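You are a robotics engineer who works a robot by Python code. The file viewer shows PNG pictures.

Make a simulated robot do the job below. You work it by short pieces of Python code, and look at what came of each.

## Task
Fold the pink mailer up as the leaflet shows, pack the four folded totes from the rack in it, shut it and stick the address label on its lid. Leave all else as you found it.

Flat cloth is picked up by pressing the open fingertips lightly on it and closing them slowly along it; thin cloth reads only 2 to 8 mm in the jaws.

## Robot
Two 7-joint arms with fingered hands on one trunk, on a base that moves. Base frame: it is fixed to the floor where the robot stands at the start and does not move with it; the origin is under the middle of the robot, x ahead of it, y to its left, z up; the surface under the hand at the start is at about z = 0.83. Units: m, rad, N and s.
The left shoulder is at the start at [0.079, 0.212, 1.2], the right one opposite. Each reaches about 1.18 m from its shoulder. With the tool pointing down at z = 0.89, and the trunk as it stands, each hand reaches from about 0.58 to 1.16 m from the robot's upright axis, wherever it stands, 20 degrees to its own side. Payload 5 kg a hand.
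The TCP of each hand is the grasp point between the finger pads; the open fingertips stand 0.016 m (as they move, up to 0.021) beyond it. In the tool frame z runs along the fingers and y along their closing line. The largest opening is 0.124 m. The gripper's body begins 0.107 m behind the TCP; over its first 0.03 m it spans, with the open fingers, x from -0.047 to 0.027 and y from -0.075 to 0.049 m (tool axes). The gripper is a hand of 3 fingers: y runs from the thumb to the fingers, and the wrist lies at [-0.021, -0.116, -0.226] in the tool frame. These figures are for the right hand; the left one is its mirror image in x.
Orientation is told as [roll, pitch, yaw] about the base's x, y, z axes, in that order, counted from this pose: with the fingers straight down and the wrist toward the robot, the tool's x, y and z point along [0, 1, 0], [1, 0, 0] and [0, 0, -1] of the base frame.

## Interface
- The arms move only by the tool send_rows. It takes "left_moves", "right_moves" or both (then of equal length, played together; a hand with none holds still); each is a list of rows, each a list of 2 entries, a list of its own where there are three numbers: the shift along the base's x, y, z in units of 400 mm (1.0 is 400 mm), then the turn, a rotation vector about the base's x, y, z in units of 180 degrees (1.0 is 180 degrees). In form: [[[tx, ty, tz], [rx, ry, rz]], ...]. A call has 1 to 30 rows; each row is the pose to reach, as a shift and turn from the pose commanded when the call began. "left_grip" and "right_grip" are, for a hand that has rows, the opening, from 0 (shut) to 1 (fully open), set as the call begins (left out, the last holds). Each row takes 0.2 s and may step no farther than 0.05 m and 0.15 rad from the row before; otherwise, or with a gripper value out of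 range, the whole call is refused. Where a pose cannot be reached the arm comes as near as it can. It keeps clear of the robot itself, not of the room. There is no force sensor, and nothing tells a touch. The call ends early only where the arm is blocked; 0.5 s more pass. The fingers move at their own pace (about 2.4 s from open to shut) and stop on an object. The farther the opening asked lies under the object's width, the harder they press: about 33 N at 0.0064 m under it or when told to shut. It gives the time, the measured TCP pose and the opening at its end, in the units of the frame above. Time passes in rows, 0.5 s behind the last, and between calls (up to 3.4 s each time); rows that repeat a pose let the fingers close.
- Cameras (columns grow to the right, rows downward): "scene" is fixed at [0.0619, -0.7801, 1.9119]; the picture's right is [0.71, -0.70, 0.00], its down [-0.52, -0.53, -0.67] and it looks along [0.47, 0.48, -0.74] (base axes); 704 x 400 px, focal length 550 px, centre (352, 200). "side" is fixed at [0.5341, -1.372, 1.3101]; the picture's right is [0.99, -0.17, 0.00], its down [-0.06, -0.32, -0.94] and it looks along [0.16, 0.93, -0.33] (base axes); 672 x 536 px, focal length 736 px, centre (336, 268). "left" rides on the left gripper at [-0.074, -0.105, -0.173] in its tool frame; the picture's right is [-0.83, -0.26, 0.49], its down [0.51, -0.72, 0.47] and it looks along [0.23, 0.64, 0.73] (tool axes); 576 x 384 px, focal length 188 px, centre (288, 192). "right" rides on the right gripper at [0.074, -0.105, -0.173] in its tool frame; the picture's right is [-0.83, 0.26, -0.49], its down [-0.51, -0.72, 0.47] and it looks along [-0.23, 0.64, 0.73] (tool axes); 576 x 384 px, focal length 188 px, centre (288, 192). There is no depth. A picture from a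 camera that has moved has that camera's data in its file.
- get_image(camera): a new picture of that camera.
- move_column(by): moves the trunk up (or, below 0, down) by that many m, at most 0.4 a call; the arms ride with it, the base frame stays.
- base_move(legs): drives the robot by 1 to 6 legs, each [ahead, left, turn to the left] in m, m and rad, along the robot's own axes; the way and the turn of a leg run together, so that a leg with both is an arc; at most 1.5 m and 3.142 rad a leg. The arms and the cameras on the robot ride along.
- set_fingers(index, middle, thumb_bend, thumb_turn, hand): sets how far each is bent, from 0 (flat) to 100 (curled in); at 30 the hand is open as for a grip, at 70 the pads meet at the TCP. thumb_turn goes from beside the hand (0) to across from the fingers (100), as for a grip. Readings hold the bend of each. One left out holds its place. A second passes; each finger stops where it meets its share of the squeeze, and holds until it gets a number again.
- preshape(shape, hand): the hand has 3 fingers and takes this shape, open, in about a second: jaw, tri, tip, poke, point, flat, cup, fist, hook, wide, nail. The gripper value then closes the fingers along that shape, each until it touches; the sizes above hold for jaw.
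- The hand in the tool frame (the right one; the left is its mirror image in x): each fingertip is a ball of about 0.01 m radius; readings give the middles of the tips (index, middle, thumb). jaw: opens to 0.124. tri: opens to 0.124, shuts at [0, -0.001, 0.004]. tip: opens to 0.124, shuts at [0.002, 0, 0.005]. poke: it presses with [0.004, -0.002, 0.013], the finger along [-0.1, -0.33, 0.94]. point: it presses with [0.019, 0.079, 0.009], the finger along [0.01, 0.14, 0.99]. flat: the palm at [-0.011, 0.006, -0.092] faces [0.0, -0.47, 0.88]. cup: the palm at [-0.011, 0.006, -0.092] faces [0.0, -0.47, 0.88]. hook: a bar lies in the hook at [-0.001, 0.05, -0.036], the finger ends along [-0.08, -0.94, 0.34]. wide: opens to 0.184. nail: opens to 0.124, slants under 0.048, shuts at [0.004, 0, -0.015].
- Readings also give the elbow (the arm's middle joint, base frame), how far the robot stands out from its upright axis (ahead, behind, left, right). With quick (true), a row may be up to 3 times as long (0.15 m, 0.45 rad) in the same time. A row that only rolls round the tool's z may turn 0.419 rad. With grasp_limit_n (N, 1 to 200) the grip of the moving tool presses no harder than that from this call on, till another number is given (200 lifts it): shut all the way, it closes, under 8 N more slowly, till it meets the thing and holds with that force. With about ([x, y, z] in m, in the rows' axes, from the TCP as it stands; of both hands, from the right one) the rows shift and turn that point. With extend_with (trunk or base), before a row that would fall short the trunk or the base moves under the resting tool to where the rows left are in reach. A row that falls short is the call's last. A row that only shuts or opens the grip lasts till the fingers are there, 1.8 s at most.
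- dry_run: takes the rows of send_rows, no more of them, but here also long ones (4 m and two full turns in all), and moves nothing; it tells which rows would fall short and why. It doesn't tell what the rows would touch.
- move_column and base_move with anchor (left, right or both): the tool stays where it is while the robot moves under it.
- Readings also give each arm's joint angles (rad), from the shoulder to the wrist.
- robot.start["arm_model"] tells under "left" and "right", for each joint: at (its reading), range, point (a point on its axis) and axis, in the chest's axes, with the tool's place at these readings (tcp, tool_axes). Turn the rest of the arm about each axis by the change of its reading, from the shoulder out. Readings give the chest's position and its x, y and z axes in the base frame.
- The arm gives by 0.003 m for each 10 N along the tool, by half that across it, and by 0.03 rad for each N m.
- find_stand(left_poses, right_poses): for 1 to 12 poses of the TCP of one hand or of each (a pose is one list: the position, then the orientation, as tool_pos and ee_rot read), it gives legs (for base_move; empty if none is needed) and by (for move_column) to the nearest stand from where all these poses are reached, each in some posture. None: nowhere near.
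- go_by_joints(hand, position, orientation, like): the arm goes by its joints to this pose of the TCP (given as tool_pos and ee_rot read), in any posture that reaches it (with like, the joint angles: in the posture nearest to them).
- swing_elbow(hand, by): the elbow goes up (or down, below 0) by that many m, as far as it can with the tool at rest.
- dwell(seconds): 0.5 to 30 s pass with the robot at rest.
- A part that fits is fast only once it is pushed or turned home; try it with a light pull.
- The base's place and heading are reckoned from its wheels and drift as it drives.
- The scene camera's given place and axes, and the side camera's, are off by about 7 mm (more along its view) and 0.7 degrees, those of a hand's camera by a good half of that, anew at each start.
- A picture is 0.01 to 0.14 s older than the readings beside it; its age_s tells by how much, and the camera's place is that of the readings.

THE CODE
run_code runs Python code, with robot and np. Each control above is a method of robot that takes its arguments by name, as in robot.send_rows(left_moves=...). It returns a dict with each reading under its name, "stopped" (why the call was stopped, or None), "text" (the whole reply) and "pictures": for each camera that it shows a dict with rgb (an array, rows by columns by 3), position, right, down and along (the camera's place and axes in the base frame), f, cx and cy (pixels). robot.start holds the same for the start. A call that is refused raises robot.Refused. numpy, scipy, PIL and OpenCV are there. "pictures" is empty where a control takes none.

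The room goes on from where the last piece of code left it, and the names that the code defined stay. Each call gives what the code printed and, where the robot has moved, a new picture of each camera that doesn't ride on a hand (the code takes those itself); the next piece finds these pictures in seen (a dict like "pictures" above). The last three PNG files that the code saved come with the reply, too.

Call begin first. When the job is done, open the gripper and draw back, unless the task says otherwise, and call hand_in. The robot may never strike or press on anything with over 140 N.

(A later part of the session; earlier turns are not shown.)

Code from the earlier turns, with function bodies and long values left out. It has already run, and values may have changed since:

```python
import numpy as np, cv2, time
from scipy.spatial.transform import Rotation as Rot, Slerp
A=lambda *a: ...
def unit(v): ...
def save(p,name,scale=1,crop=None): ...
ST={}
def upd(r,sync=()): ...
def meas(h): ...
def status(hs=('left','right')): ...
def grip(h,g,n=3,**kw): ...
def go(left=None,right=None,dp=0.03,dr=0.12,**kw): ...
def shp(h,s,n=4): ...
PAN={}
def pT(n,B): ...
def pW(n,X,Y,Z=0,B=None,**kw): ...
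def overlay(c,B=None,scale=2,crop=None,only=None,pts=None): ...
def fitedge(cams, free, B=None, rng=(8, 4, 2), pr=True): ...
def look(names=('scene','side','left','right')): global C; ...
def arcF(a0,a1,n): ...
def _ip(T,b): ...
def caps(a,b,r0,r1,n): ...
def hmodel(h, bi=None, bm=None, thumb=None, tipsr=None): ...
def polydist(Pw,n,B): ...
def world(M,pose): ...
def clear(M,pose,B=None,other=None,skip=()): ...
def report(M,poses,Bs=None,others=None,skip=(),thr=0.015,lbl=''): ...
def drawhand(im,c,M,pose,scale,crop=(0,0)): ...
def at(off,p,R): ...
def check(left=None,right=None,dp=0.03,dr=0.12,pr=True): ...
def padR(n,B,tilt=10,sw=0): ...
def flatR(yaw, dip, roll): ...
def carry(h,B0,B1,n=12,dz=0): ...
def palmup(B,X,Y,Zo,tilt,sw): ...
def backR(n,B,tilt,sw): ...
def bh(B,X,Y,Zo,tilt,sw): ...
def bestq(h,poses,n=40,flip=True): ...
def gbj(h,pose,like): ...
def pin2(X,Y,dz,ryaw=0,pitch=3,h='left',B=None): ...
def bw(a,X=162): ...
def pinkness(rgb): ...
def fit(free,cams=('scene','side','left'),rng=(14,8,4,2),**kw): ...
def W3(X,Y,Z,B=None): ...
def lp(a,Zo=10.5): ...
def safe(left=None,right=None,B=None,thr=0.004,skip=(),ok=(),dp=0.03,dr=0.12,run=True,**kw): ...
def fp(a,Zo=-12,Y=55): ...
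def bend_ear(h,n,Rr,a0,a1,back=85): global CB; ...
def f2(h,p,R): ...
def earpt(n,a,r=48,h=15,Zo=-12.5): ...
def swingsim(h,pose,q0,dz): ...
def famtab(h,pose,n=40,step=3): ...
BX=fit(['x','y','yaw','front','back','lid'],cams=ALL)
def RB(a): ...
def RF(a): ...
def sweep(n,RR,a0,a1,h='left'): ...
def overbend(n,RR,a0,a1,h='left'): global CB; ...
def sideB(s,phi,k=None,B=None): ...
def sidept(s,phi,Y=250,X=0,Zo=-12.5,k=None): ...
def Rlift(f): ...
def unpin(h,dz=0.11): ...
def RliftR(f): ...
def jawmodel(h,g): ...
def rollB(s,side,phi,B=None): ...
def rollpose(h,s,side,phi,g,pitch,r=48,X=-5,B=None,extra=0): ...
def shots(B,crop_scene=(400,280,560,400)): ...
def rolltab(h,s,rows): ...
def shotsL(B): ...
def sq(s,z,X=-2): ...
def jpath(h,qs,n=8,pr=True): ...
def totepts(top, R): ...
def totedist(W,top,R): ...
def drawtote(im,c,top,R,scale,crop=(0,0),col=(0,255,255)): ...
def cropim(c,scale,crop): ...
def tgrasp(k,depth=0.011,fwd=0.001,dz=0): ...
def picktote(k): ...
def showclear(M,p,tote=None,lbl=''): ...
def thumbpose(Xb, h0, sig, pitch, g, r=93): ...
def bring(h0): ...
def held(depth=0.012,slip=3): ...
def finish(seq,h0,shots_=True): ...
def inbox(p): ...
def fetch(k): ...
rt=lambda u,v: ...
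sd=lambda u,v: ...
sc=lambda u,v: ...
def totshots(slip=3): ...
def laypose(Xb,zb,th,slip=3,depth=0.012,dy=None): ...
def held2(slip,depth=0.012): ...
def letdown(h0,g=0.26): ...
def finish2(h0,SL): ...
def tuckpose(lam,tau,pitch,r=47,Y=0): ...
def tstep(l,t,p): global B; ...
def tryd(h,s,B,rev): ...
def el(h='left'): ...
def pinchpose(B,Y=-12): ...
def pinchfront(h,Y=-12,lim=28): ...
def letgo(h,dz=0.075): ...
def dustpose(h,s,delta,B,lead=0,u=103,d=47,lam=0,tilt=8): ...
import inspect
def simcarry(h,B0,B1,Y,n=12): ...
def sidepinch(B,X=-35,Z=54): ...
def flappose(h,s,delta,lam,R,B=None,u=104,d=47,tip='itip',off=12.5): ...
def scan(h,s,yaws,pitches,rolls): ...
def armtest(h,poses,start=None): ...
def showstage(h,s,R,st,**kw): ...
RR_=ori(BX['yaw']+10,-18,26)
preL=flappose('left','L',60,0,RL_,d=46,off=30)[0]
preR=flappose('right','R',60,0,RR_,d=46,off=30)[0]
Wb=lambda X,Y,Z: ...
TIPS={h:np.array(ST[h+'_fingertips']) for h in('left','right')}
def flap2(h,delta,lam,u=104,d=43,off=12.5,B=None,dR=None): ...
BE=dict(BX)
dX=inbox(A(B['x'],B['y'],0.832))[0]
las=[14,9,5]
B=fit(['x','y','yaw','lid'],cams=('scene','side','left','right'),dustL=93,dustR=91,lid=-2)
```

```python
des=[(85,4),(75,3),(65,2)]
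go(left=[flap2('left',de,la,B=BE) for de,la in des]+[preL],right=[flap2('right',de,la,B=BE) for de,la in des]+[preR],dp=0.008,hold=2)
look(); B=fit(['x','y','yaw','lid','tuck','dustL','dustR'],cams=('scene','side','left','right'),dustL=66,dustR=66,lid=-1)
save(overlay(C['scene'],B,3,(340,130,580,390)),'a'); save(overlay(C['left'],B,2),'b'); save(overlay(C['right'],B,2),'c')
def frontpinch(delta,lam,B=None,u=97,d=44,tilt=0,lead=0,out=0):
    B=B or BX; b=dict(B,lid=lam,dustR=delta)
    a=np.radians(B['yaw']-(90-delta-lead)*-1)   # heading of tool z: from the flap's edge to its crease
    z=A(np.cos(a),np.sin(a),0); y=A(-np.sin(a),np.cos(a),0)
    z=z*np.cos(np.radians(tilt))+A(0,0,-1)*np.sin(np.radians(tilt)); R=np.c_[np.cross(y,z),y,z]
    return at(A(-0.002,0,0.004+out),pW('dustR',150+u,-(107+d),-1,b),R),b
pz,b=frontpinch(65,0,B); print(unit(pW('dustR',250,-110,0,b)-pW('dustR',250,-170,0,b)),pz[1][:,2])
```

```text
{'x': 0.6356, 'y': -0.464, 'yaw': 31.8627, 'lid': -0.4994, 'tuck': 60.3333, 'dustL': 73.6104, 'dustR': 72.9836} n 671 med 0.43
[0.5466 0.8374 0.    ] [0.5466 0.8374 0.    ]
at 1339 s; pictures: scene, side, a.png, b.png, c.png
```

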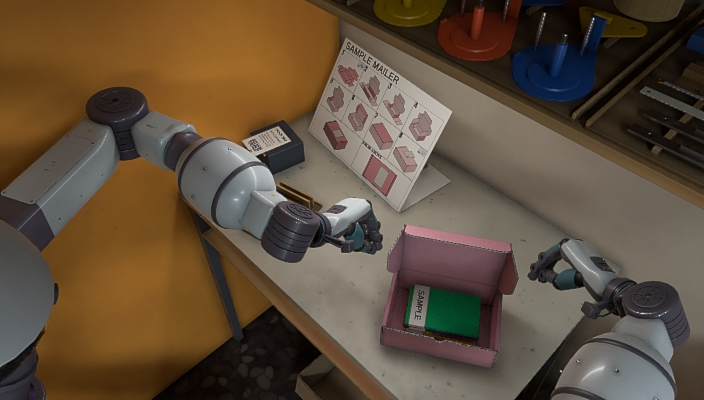

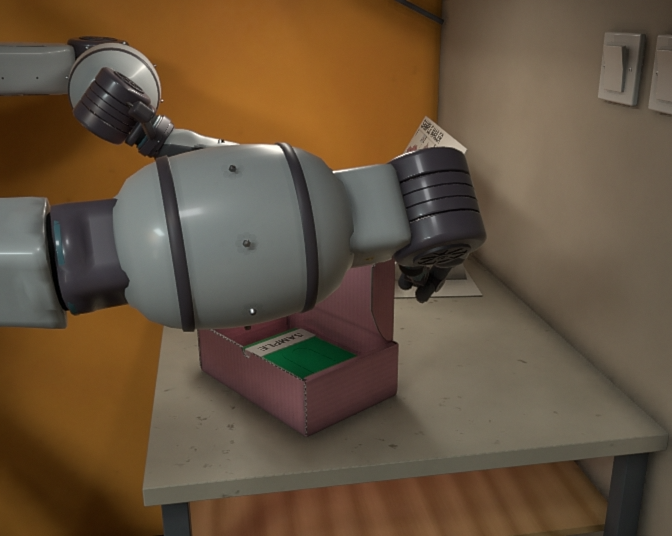

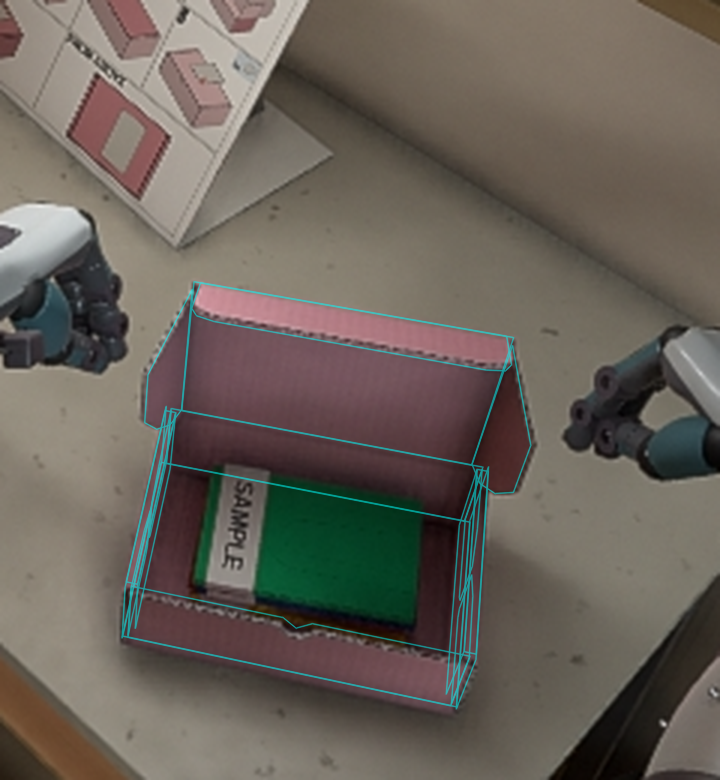

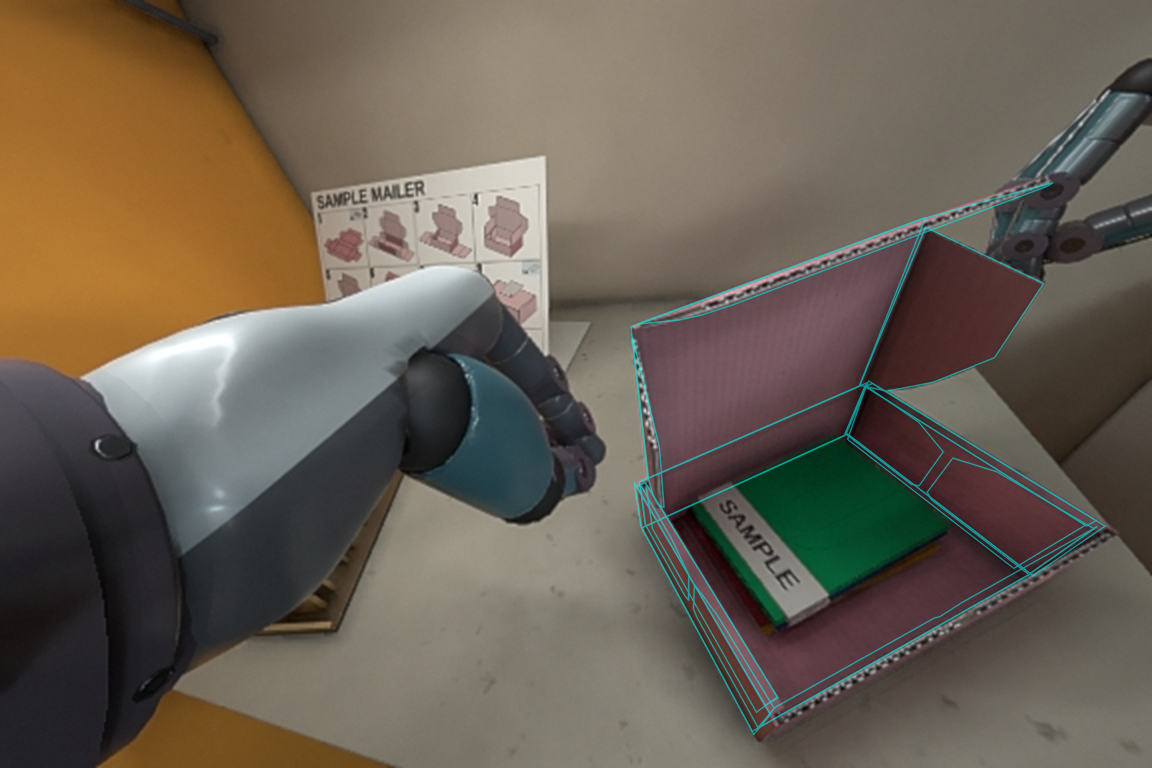

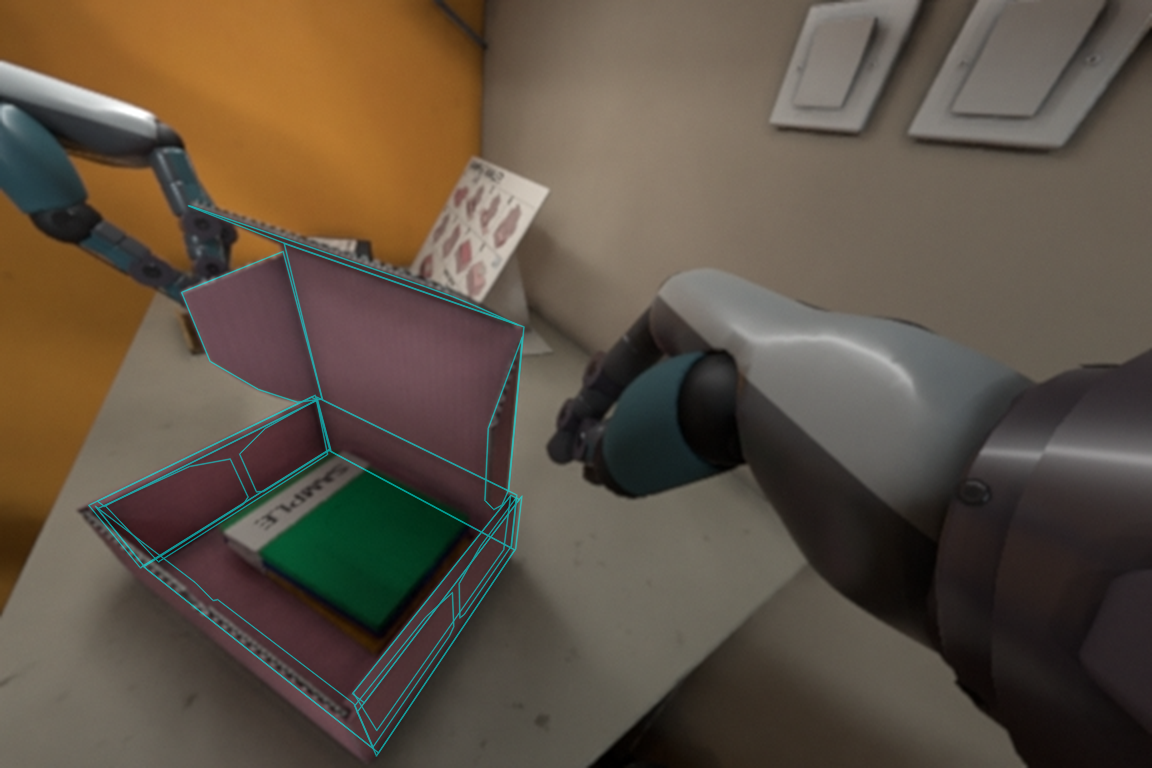

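```python
B=fit(['x','y','yaw','back','lid','tuck','dustL','dustR'],cams=('scene','side','left','right'),dustL=73,dustR=73,lid=1,back=88)
BX.update(B)
save(overlay(C['scene'],B,3,(340,130,580,390)),'a'); save(overlay(C['side'],B,4,(180,240,450,450)),'b'); save(overlay(C['right'],B,2),'c')
M0=jawmodel('right',0)[0]; Mo=jawmodel('right',0.25)[0]
st=[(73,0,15),(92,0,15),(92,15,10),(92,30,3),(92,42,-3)]
for de,la,ti in st:
    pz,b=frontpinch(de,la,tilt=ti); print(de,la,inbox(pz[0]).round(),{k:(round(v[0]*1000),str(v[1])) for k,v in clear(M0,pz,b).items() if v[0]<0.03},'| open',{k:(round(v[0]*1000),str(v[1])) for k,v in clear(Mo,pz,b).items() if v[0]<0.015})
pre=frontpinch(73,0,tilt=15,out=0.06)[0]
wr=[(Wb(10,-215,185),RR_),(Wb(-40,-190,190),Rot.from_rotvec(0.5*Rot.from_matrix(pre[1]@RR_.T).as_rotvec()).as_matrix()@RR_),pre]
check(right=wr+[frontpinch(de,la,tilt=ti)[0] for de,la,ti in st])
```

```text
{'x': 0.6356, 'y': -0.4639, 'yaw': 31.8869, 'back': 91.9166, 'lid': -3.5607, 'tuck': 61.5794, 'dustL': 73.5945, 'dustR': 72.7414} n 670 med 0.48
73 0 [  25. -122.  168.] {'dustR': (-1, 'mtip')} | open {'dustR': (14, 'mtip')}
92 0 [  22. -106.  168.] {'lid': (29, 'mtip'), 'dustR': (-1, 'itip')} | open {'dustR': (14, 'itip')}
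92 15 [  -1. -106.  152.] {'lid': (27, 'mtip'), 'dustR': (-1, 'itip')} | open {'dustR': (14, 'itip')}
92 30 [ -19. -106.  131.] {'lid': (25, 'mtip'), 'dustR': (-1, 'itip')} | open {'dustR': (14, 'itip')}
92 42 [ -29. -106.  111.] {'front': (11, 'i1'), 'lid': (24, 'mtip'), 'tuck': (29, 'm1'), 'earFR': (27, 't2'), 'sideR': (23, 't2'), 'stripR': (21, 'itip'), 'innerR': (21, 'itip'), 'dustR': (-1, 'itip')} | open {'front': (11, 'i1'), 'dustR': (14, 'itip')}
right maxerr 0.0000 qend [ 0.87  0.66 -0.16  1.45  2.21 -1.12 -2.97] margin [1.19 1.06 1.47 0.8  0.46 0.53 0.03] 
   elbow min [ 0.09 -0.86  0.89] max [ 0.27 -0.78  1.15] wrist end [ 0.53 -0.78  0.95] rack 0.607 table 0.066 shelf 0.160
   counter 0.113
at 1339 s; pictures: a.png, b.png, c.png
```

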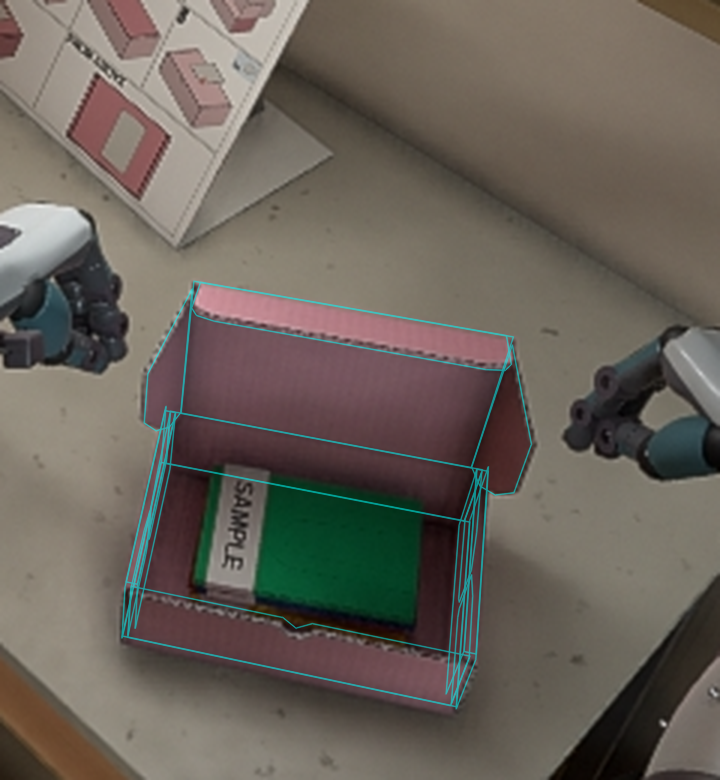

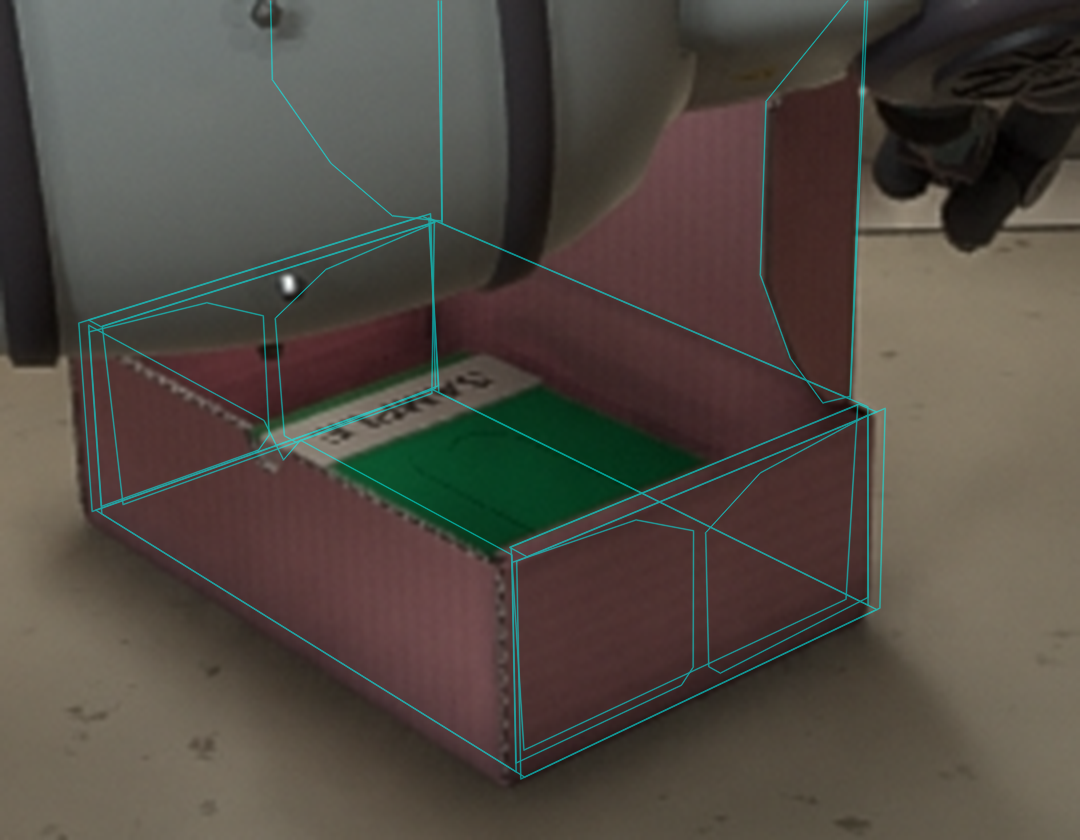

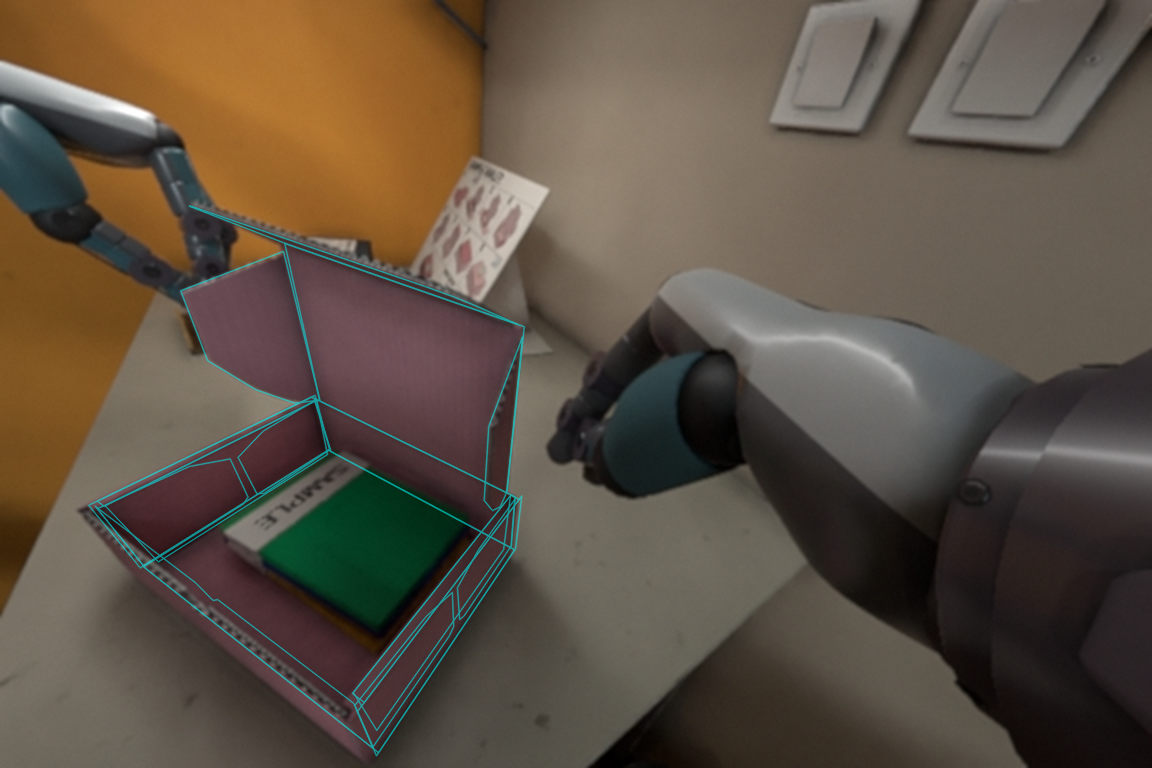

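```python
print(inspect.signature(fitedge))
BX.update(back=90,x=0.6315,y=-0.4665,lid=-1)
best=None
P0={s:PAN['dust'+s][3].copy() for s in 'LR'}
for sc in (1.0,0.96,0.92):
    for s in 'LR':
        sg=1 if s=='L' else -1; Pn=P0[s].copy(); Pn[:,1]=sg*(0.107+(sg*Pn[:,1]-0.107)*sc); PAN['dust'+s][3][:]=Pn
    B=fit(['x','y','yaw','lid','tuck','dustL','dustR'],cams=('scene','side','left','right'),dustL=73,dustR=70,rng=(5,3,2))
for s in 'LR':
    sg=1 if s=='L' else -1; Pn=P0[s].copy(); Pn[:,1]=sg*(0.107+(sg*Pn[:,1]-0.107)*0.95); PAN['dust'+s][3][:]=Pn
B=fit(['x','y','yaw','lid','tuck','dustL','dustR'],cams=('scene','side','left','right'),dustL=73,dustR=70,rng=(5,3,2)); BX.update(B)
save(overlay(C['left'],B,2),'b'); save(overlay(C['right'],B,2),'c')
for tis in ((30,30,25,20),(25,25,18,12)):
    st=[(70,0,tis[0]),(92,0,tis[1]),(92,18,tis[2]),(92,36,tis[3])]
    for de,la,ti in st:
        pz,b=frontpinch(de,la,tilt=ti,d=42); print(de,la,inbox(pz[0]).round(),{k:(round(v[0]*1000),str(v[1])) for k,v in clear(M0,pz,b).items() if v[0]<0.025},'| open',{k:(round(v[0]*1000),str(v[1])) for k,v in clear(Mo,pz,b).items() if v[0]<0.013})
    pre=frontpinch(70,0,tilt=tis[0],out=0.06)[0]
    wr=[(Wb(10,-215,185),RR_),(Wb(-40,-190,195),Rot.from_rotvec(0.5*Rot.from_matrix(pre[1]@RR_.T).as_rotvec()).as_matrix()@RR_),pre]
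    check(right=wr+[frontpinch(de,la,tilt=ti,d=42)[0] for de,la,ti in st])
```

```text
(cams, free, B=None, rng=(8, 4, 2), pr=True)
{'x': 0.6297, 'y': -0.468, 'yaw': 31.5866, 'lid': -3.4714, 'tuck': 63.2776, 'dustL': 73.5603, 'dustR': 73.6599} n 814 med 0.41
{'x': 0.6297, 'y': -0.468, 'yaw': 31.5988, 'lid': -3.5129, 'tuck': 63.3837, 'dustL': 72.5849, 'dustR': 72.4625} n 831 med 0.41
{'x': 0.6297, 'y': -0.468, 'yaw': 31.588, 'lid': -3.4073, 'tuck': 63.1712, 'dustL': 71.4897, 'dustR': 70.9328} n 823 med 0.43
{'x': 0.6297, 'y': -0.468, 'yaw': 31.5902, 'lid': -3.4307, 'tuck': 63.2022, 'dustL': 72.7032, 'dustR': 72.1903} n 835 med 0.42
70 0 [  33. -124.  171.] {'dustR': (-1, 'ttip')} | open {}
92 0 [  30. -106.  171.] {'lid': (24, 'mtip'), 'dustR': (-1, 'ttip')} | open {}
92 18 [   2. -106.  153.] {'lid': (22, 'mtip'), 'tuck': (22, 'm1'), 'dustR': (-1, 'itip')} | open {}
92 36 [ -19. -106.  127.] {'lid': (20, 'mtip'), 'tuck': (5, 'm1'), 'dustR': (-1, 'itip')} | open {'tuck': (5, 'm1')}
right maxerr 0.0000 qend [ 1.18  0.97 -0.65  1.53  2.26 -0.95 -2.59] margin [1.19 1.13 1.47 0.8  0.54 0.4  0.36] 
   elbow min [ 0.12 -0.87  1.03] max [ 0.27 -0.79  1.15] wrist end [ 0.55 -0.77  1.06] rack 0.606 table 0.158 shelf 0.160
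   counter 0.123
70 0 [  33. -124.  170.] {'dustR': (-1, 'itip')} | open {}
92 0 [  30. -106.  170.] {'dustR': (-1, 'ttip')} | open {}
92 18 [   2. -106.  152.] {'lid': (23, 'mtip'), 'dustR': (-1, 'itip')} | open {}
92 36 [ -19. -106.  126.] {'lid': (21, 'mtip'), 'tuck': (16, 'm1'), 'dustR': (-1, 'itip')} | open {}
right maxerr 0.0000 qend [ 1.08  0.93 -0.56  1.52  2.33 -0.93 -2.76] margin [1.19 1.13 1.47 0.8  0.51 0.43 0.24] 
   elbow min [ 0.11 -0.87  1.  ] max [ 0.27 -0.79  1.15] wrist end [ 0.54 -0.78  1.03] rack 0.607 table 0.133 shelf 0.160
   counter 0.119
at 1339 s; pictures: b.png, c.png
```

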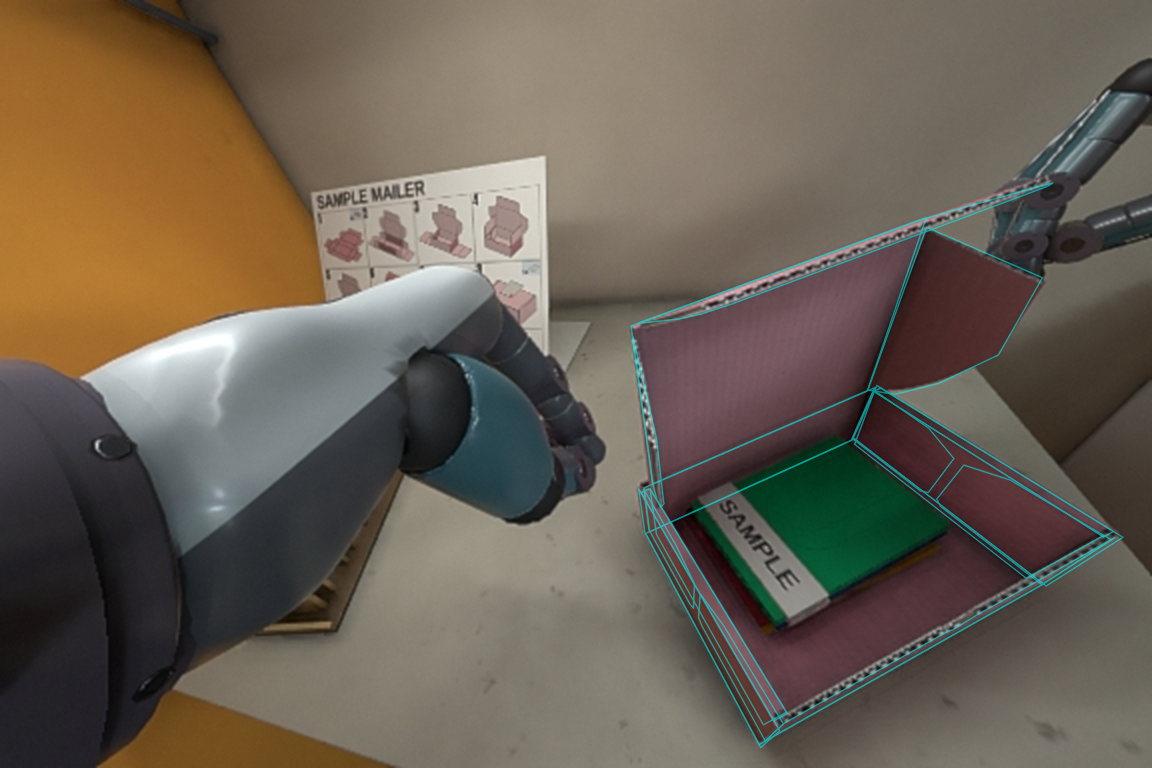

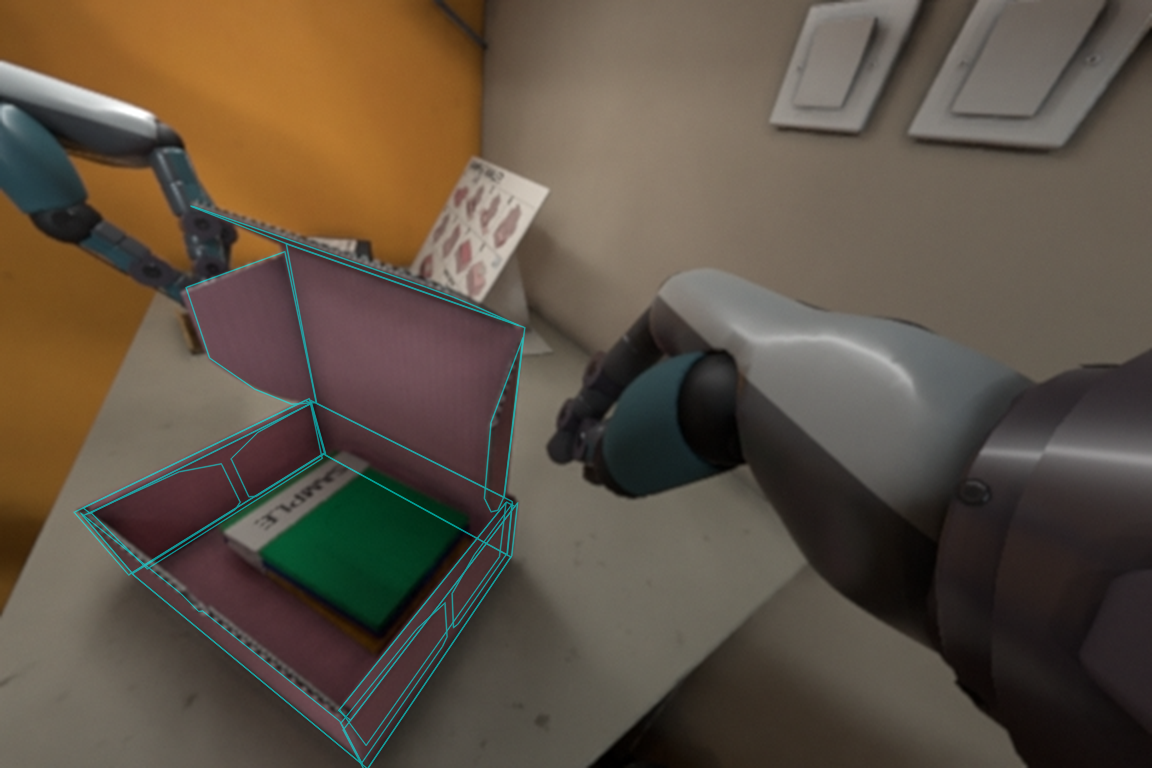

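```python
Rb,tb=pT('base',BX)
TI=15
pre=frontpinch(72,BX['lid'],tilt=TI,d=42,out=0.055)[0]
mid=Rot.from_rotvec(0.5*Rot.from_matrix(pre[1]@RR_.T).as_rotvec()).as_matrix()@RR_
wr=[(Wb(10,-215,185),RR_),(Wb(-45,-195,190),mid),(pre[0]+Rb@A(-0.02,-0.02,0),pre[1]),pre]
check(right=wr+[frontpinch(de,la,tilt=TI,d=42)[0] for de,la in [(72,-3),(92,0),(92,18),(92,34)]])
safe(right=wr[:1],dp=0.02)
grip('right',0.25)
safe(right=wr[1:],dp=0.02,dr=0.1,hold=1)
status()
look(); B=fit(['x','y','yaw','lid','dustR'],cams=('scene','side','left','right'),rng=(5,3,2))
save(overlay(C['scene'],B,3,(340,130,580,390)),'a'); save(overlay(C['left'],B,2),'b'); save(overlay(C['right'],B,2),'c')
```

```text
right maxerr 0.0000 qend [ 1.12  0.94 -0.58  1.52  2.29 -0.94 -2.69] margin [1.2  1.13 1.47 0.81 0.45 0.46 0.18] 
   elbow min [ 0.11 -0.87  1.01] max [ 0.27 -0.79  1.15] wrist end [ 0.54 -0.77  1.04] rack 0.607 table 0.145 shelf 0.160
   counter 0.107
right all clear
right all clear
left p [ 0.5795 -0.3038  1.0096] rpy [-21.9  -9.8  25.7] err mm [-0.5 -1.4  0.8] deg [-0.   0.2 -0.2] gap 0.0002 bend [71.0, 72.0, 72.0, 100.0]
    q [2.012, 0.583, -1.62, 2.075, 0.609, -1.527, 2.087] elbow [0.3333, 0.1643, 1.2103]
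right p [ 0.6942 -0.5932  1.018 ] rpy [-74.9   0.2 139.1] err mm [ 2.  -0.8 -0. ] deg [-0.2 -0.1 -0.5] gap 0.0122 bend [73.0, 72.0, 77.0, 100.0]
    q [1.377, 0.796, -0.581, 1.141, 2.299, -1.511, -2.78] elbow [0.2028, -0.8217, 1.0369]
{'x': 0.6299, 'y': -0.4675, 'yaw': 31.5705, 'lid': -2.9736, 'dustR': 74.2491} n 775 med 0.61
at 1356 s; pictures: scene, side, a.png, b.png, c.png
```

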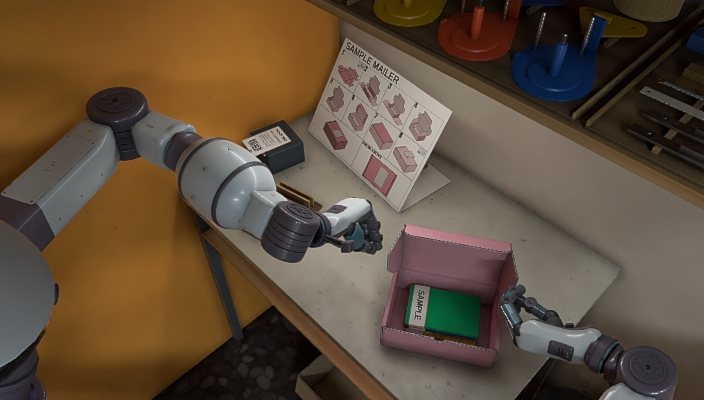

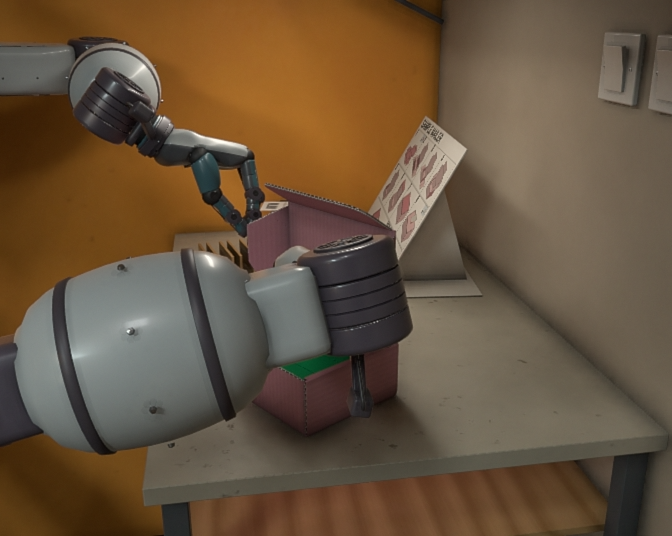

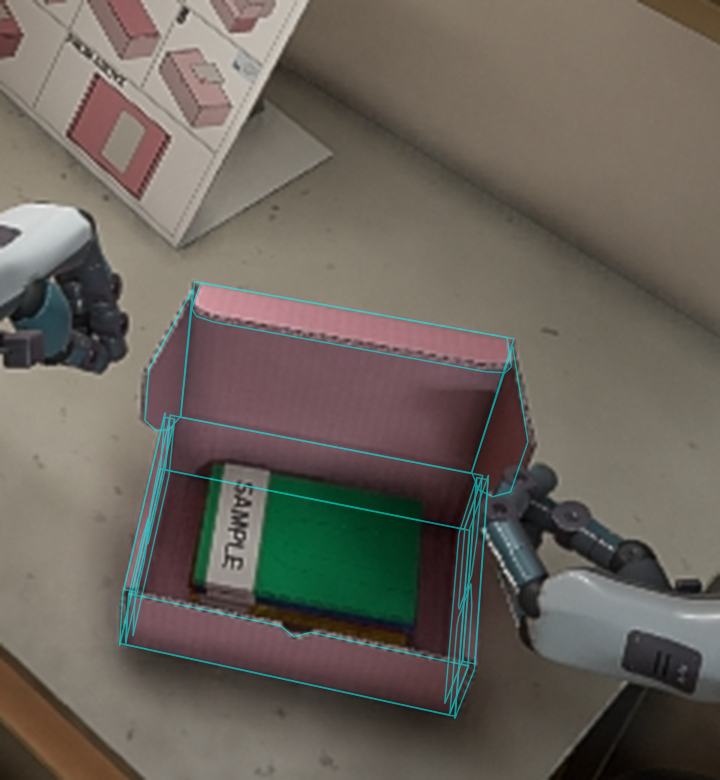

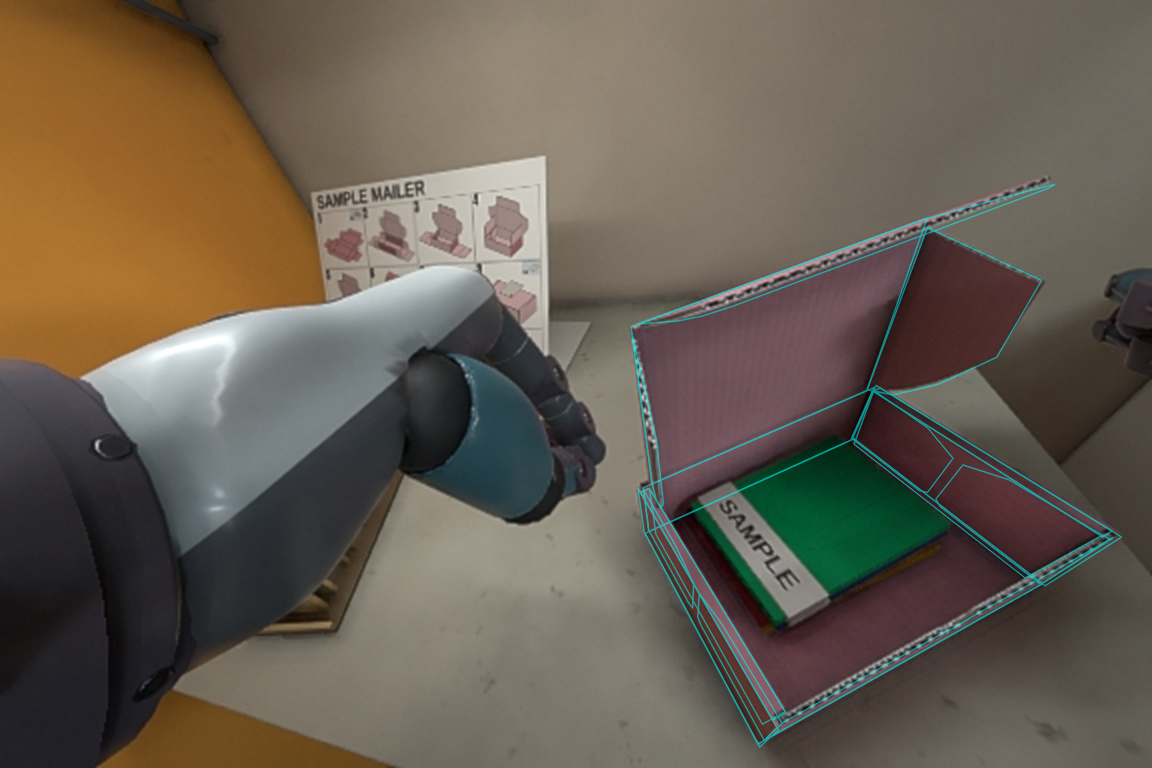

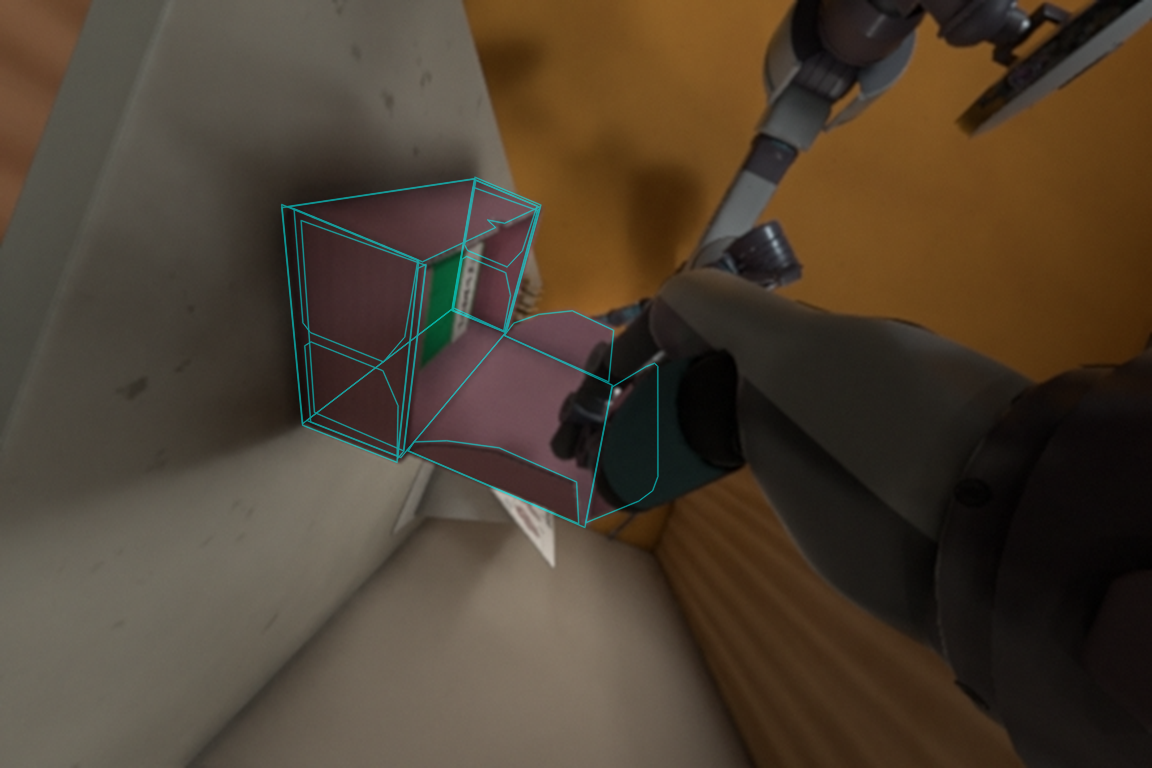

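```python
print(ST['right_fingertips'])
r=robot.set_fingers(index=50,middle=50,hand='right'); upd(r); print(r['right_bend'],r['right_fingertips'])
r=robot.set_fingers(thumb_bend=52,hand='right'); upd(r); print(r['right_bend'],r['right_fingertips'])
```

```text
[[0.0098, 0.003, -0.0011], [-0.0164, 0.0071, -0.0012], [-0.0016, 0.013, -0.0077]]
[73.0, 72.0, 77.0, 100.0] [[0.0081, 0.0028, -0.0028], [-0.0166, 0.0075, -0.0009], [-0.0008, 0.0132, -0.0088]]
[73.0, 72.0, 77.0, 100.0] [[0.0093, 0.0029, -0.002], [-0.0163, 0.0095, -0.0021], [-0.0011, 0.0136, -0.0085]]
at 1360 s; pictures: scene, side
```

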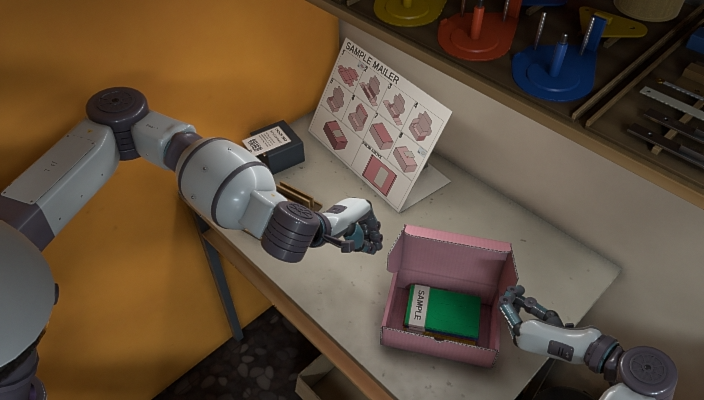

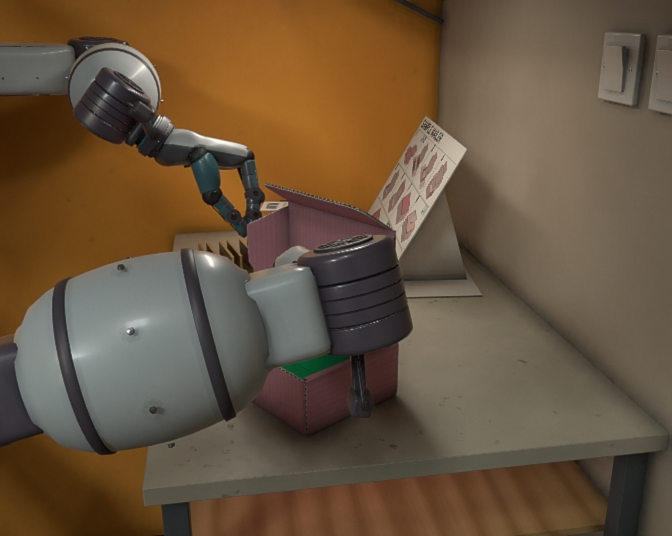

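```python
print(r['text'][:700])
safe(right=[(pre[0]+Rb@A(-0.05,-0.035,0.01),pre[1])],dp=0.02)
r=robot.set_fingers(thumb_bend=92,hand='right'); upd(r); print(r['right_bend'],r['right_fingertips'])
r=robot.set_fingers(index=45,middle=45,hand='right'); upd(r); print(r['right_bend'],r['right_fingertips'])
```

```text
clock: 1359.5
left_tool_pos: [0.5796, -0.3035, 1.0095]
left_ee_rot: [-0.383, -0.171, 0.449]
left_finger_gap: 0.0002
left_shape: jaw
left_bend: [71.0, 72.0, 72.0, 100.0]
left_fingertips: [[-0.0087, 0.0043, 0.0049], [0.015, 0.0008, 0.0024], [0.0018, -0.0041, 0.0017]]
left_joint angles: [2.012, 0.583, -1.62, 2.075, 0.609, -1.527, 2.087]
left_elbow: [0.3333, 0.1643, 1.2103]
right_tool_pos: [0.6946, -0.5928, 1.0184]
right_ee_rot: [-1.307, 0.003, 2.427]
right_finger_gap: 0.0019
right_shape: fingers
right_bend: [73.0, 72.0, 77.0, 100.0]
right_fingertips: [[0.0093, 0.0029, -0.002], [-0.0163, 0.0095, -0.0021], [-0.0011, 0.0136, -0.0085]]
right_joint angles: [1.377, 0.796, -0.581, 1.141, 2.299, -1.513
right all clear
[62.0, 55.0, 87.0, 100.0] [[0.0104, 0.0235, 0.0039], [-0.0159, 0.034, 0.0048], [-0.0001, 0.0242, -0.0143]]
[45.0, 45.0, 100.0, 88.0] [[0.0094, 0.0476, 0.0052], [-0.0148, 0.048, 0.0047], [0.0022, 0.0289, -0.0205]]
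at 1366 s; pictures: scene, side
```

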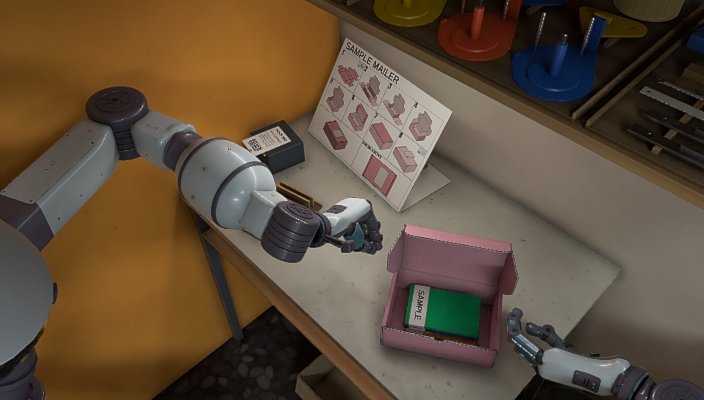

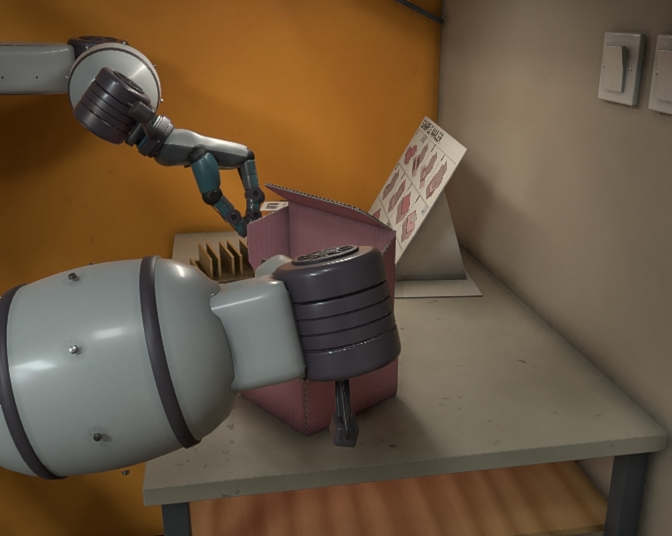

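```python
r=robot.set_fingers(thumb_bend=50,thumb_turn=100,hand='right'); upd(r); print(r['right_bend'],r['right_fingertips'])
shp('right','jaw'); grip('right',0.25)
grip('left',0.15); print(ST['left_fingertips']); grip('left',0.03)
status(); print(ST['left_fingertips'],ST['right_fingertips'])
```

```text
[45.0, 45.0, 55.0, 100.0] [[0.0094, 0.0476, 0.0052], [-0.0148, 0.048, 0.0047], [-0.0005, -0.0359, 0.0037]]
[[-0.0078, 0.019, 0.0053], [0.0167, 0.0195, 0.0052], [-0.0002, -0.0213, 0.0027]]
left p [ 0.5796 -0.3035  1.0095] rpy [-21.9  -9.8  25.7] err mm [-0.4 -1.1  0.7] deg [-0.   0.2 -0.2] gap 0.0034 bend [69.0, 70.0, 69.0, 100.0]
    q [2.007, 0.583, -1.623, 2.073, 0.607, -1.524, 2.089] elbow [0.3337, 0.1624, 1.2131]
right p [ 0.6687 -0.6504  1.0278] rpy [-74.9   0.2 139.1] err mm [ 0.8 -2.  -0.2] deg [-0.2 -0.1 -0.5] gap 0.0307 bend [60.0, 60.0, 60.0, 100.0]
    q [1.351, 0.862, -0.543, 1.126, 2.334, -1.585, -2.8] elbow [0.1812, -0.8434, 1.048]
[[-0.0093, 0.0108, 0.0049], [0.0165, 0.0108, 0.0042], [-0.0003, -0.0133, 0.004]] [[0.0076, 0.0252, 0.0047], [-0.0149, 0.0248, 0.0052], [0.0006, -0.026, 0.0041]]
at 1379 s; pictures: scene, side
```

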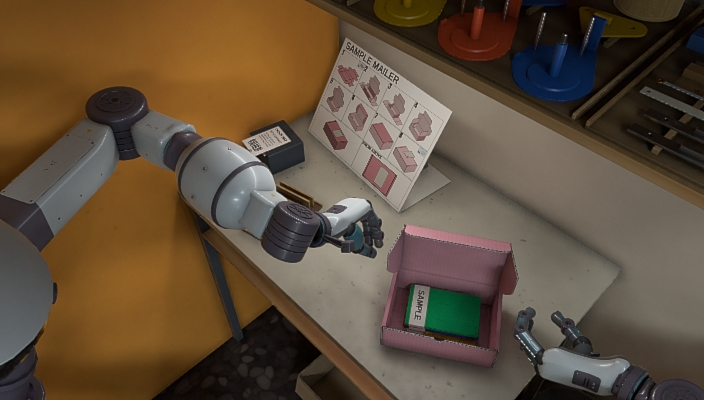

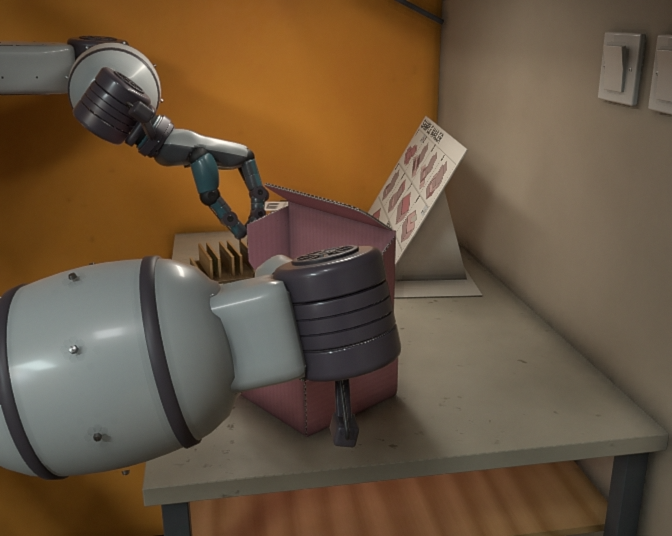

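```python
look(); B=fit(['x','y','yaw','lid','dustR','dustL'],cams=('scene','side','left','right'),rng=(5,3,2)); BX.update(B); BX.update(dustR=72,dustL=72)
TIPS['left']=np.array(ST['left_fingertips'])
pre=frontpinch(72,BX['lid'],tilt=TI,d=42,out=0.05)[0]; p0=frontpinch(72,BX['lid'],tilt=TI,d=41)[0]
safe(right=[pre,p0],dp=0.015,hold=1)
grip('right',0,grasp_limit_n=20)
status()
seqE=[(72,72,-3),(79,80,-2),(86,87,-1),(92,94,0)]
go(right=[frontpinch(a,la,tilt=TI,d=41)[0] for a,b_,la in seqE],left=[flap2('left',b_,la,u=100,d=42) for a,b_,la in seqE],dp=0.006,dr=0.05,hold=2)
status()
look(); B=fit(['x','y','yaw','lid'],cams=('scene','side','left','right'),dustL=93,dustR=92,lid=0,rng=(5,3,2))
save(overlay(C['scene'],B,3,(340,130,580,390)),'a'); save(overlay(C['left'],B,2),'b'); save(overlay(C['right'],B,2),'c')
```

```text
{'x': 0.6303, 'y': -0.4675, 'yaw': 31.4034, 'lid': -2.919, 'dustR': 72.5272, 'dustL': 72.0057} n 831 med 0.66
right all clear
left p [ 0.5796 -0.3035  1.0095] rpy [-21.9  -9.8  25.7] err mm [-0.4 -1.1  0.7] deg [-0.   0.2 -0.2] gap 0.0034 bend [69.0, 69.0, 69.0, 100.0]
    q [2.009, 0.583, -1.621, 2.073, 0.607, -1.525, 2.089] elbow [0.3328, 0.1643, 1.2136]
right p [ 0.7272 -0.5526  1.0012] rpy [-75.    0.2 139.1] err mm [ 0.3 -1.1 -2.2] deg [-0.1 -0.1 -0.3] gap 0.0021 bend [71.0, 70.0, 70.0, 100.0]
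    q [1.428, 0.705, -0.623, 1.052, 2.257, -1.494, -2.806] elbow [0.2349, -0.7872, 1.0361]
left p [ 0.5847 -0.3453  1.006 ] rpy [-21.9  -9.8  25.7] err mm [0.6 0.5 1.3] deg [-0.   0.2 -0.2] gap 0.004 bend [68.0, 69.0, 69.0, 100.0]
    q [1.998, 0.489, -1.616, 2.016, 0.602, -1.557, 2.108] elbow [0.3549, 0.1223, 1.2027]
right p [ 0.7129 -0.5445  1.0027] rpy [-74.9   0.2 119.2] err mm [ 0.6 -2.4  1.1] deg [-0.3 -0.  -0.2] gap 0.0011 bend [70.0, 70.0, 70.0, 100.0]
    q [1.227, 0.848, -0.574, 1.457, 2.173, -0.983, -2.569] elbow [0.1575, -0.8394, 1.0071]
{'x': 0.6289, 'y': -0.4719, 'yaw': 31.6804, 'lid': -2.4765} n 700 med 0.57
at 1387 s; pictures: scene, side, a.png, b.png, c.png
```

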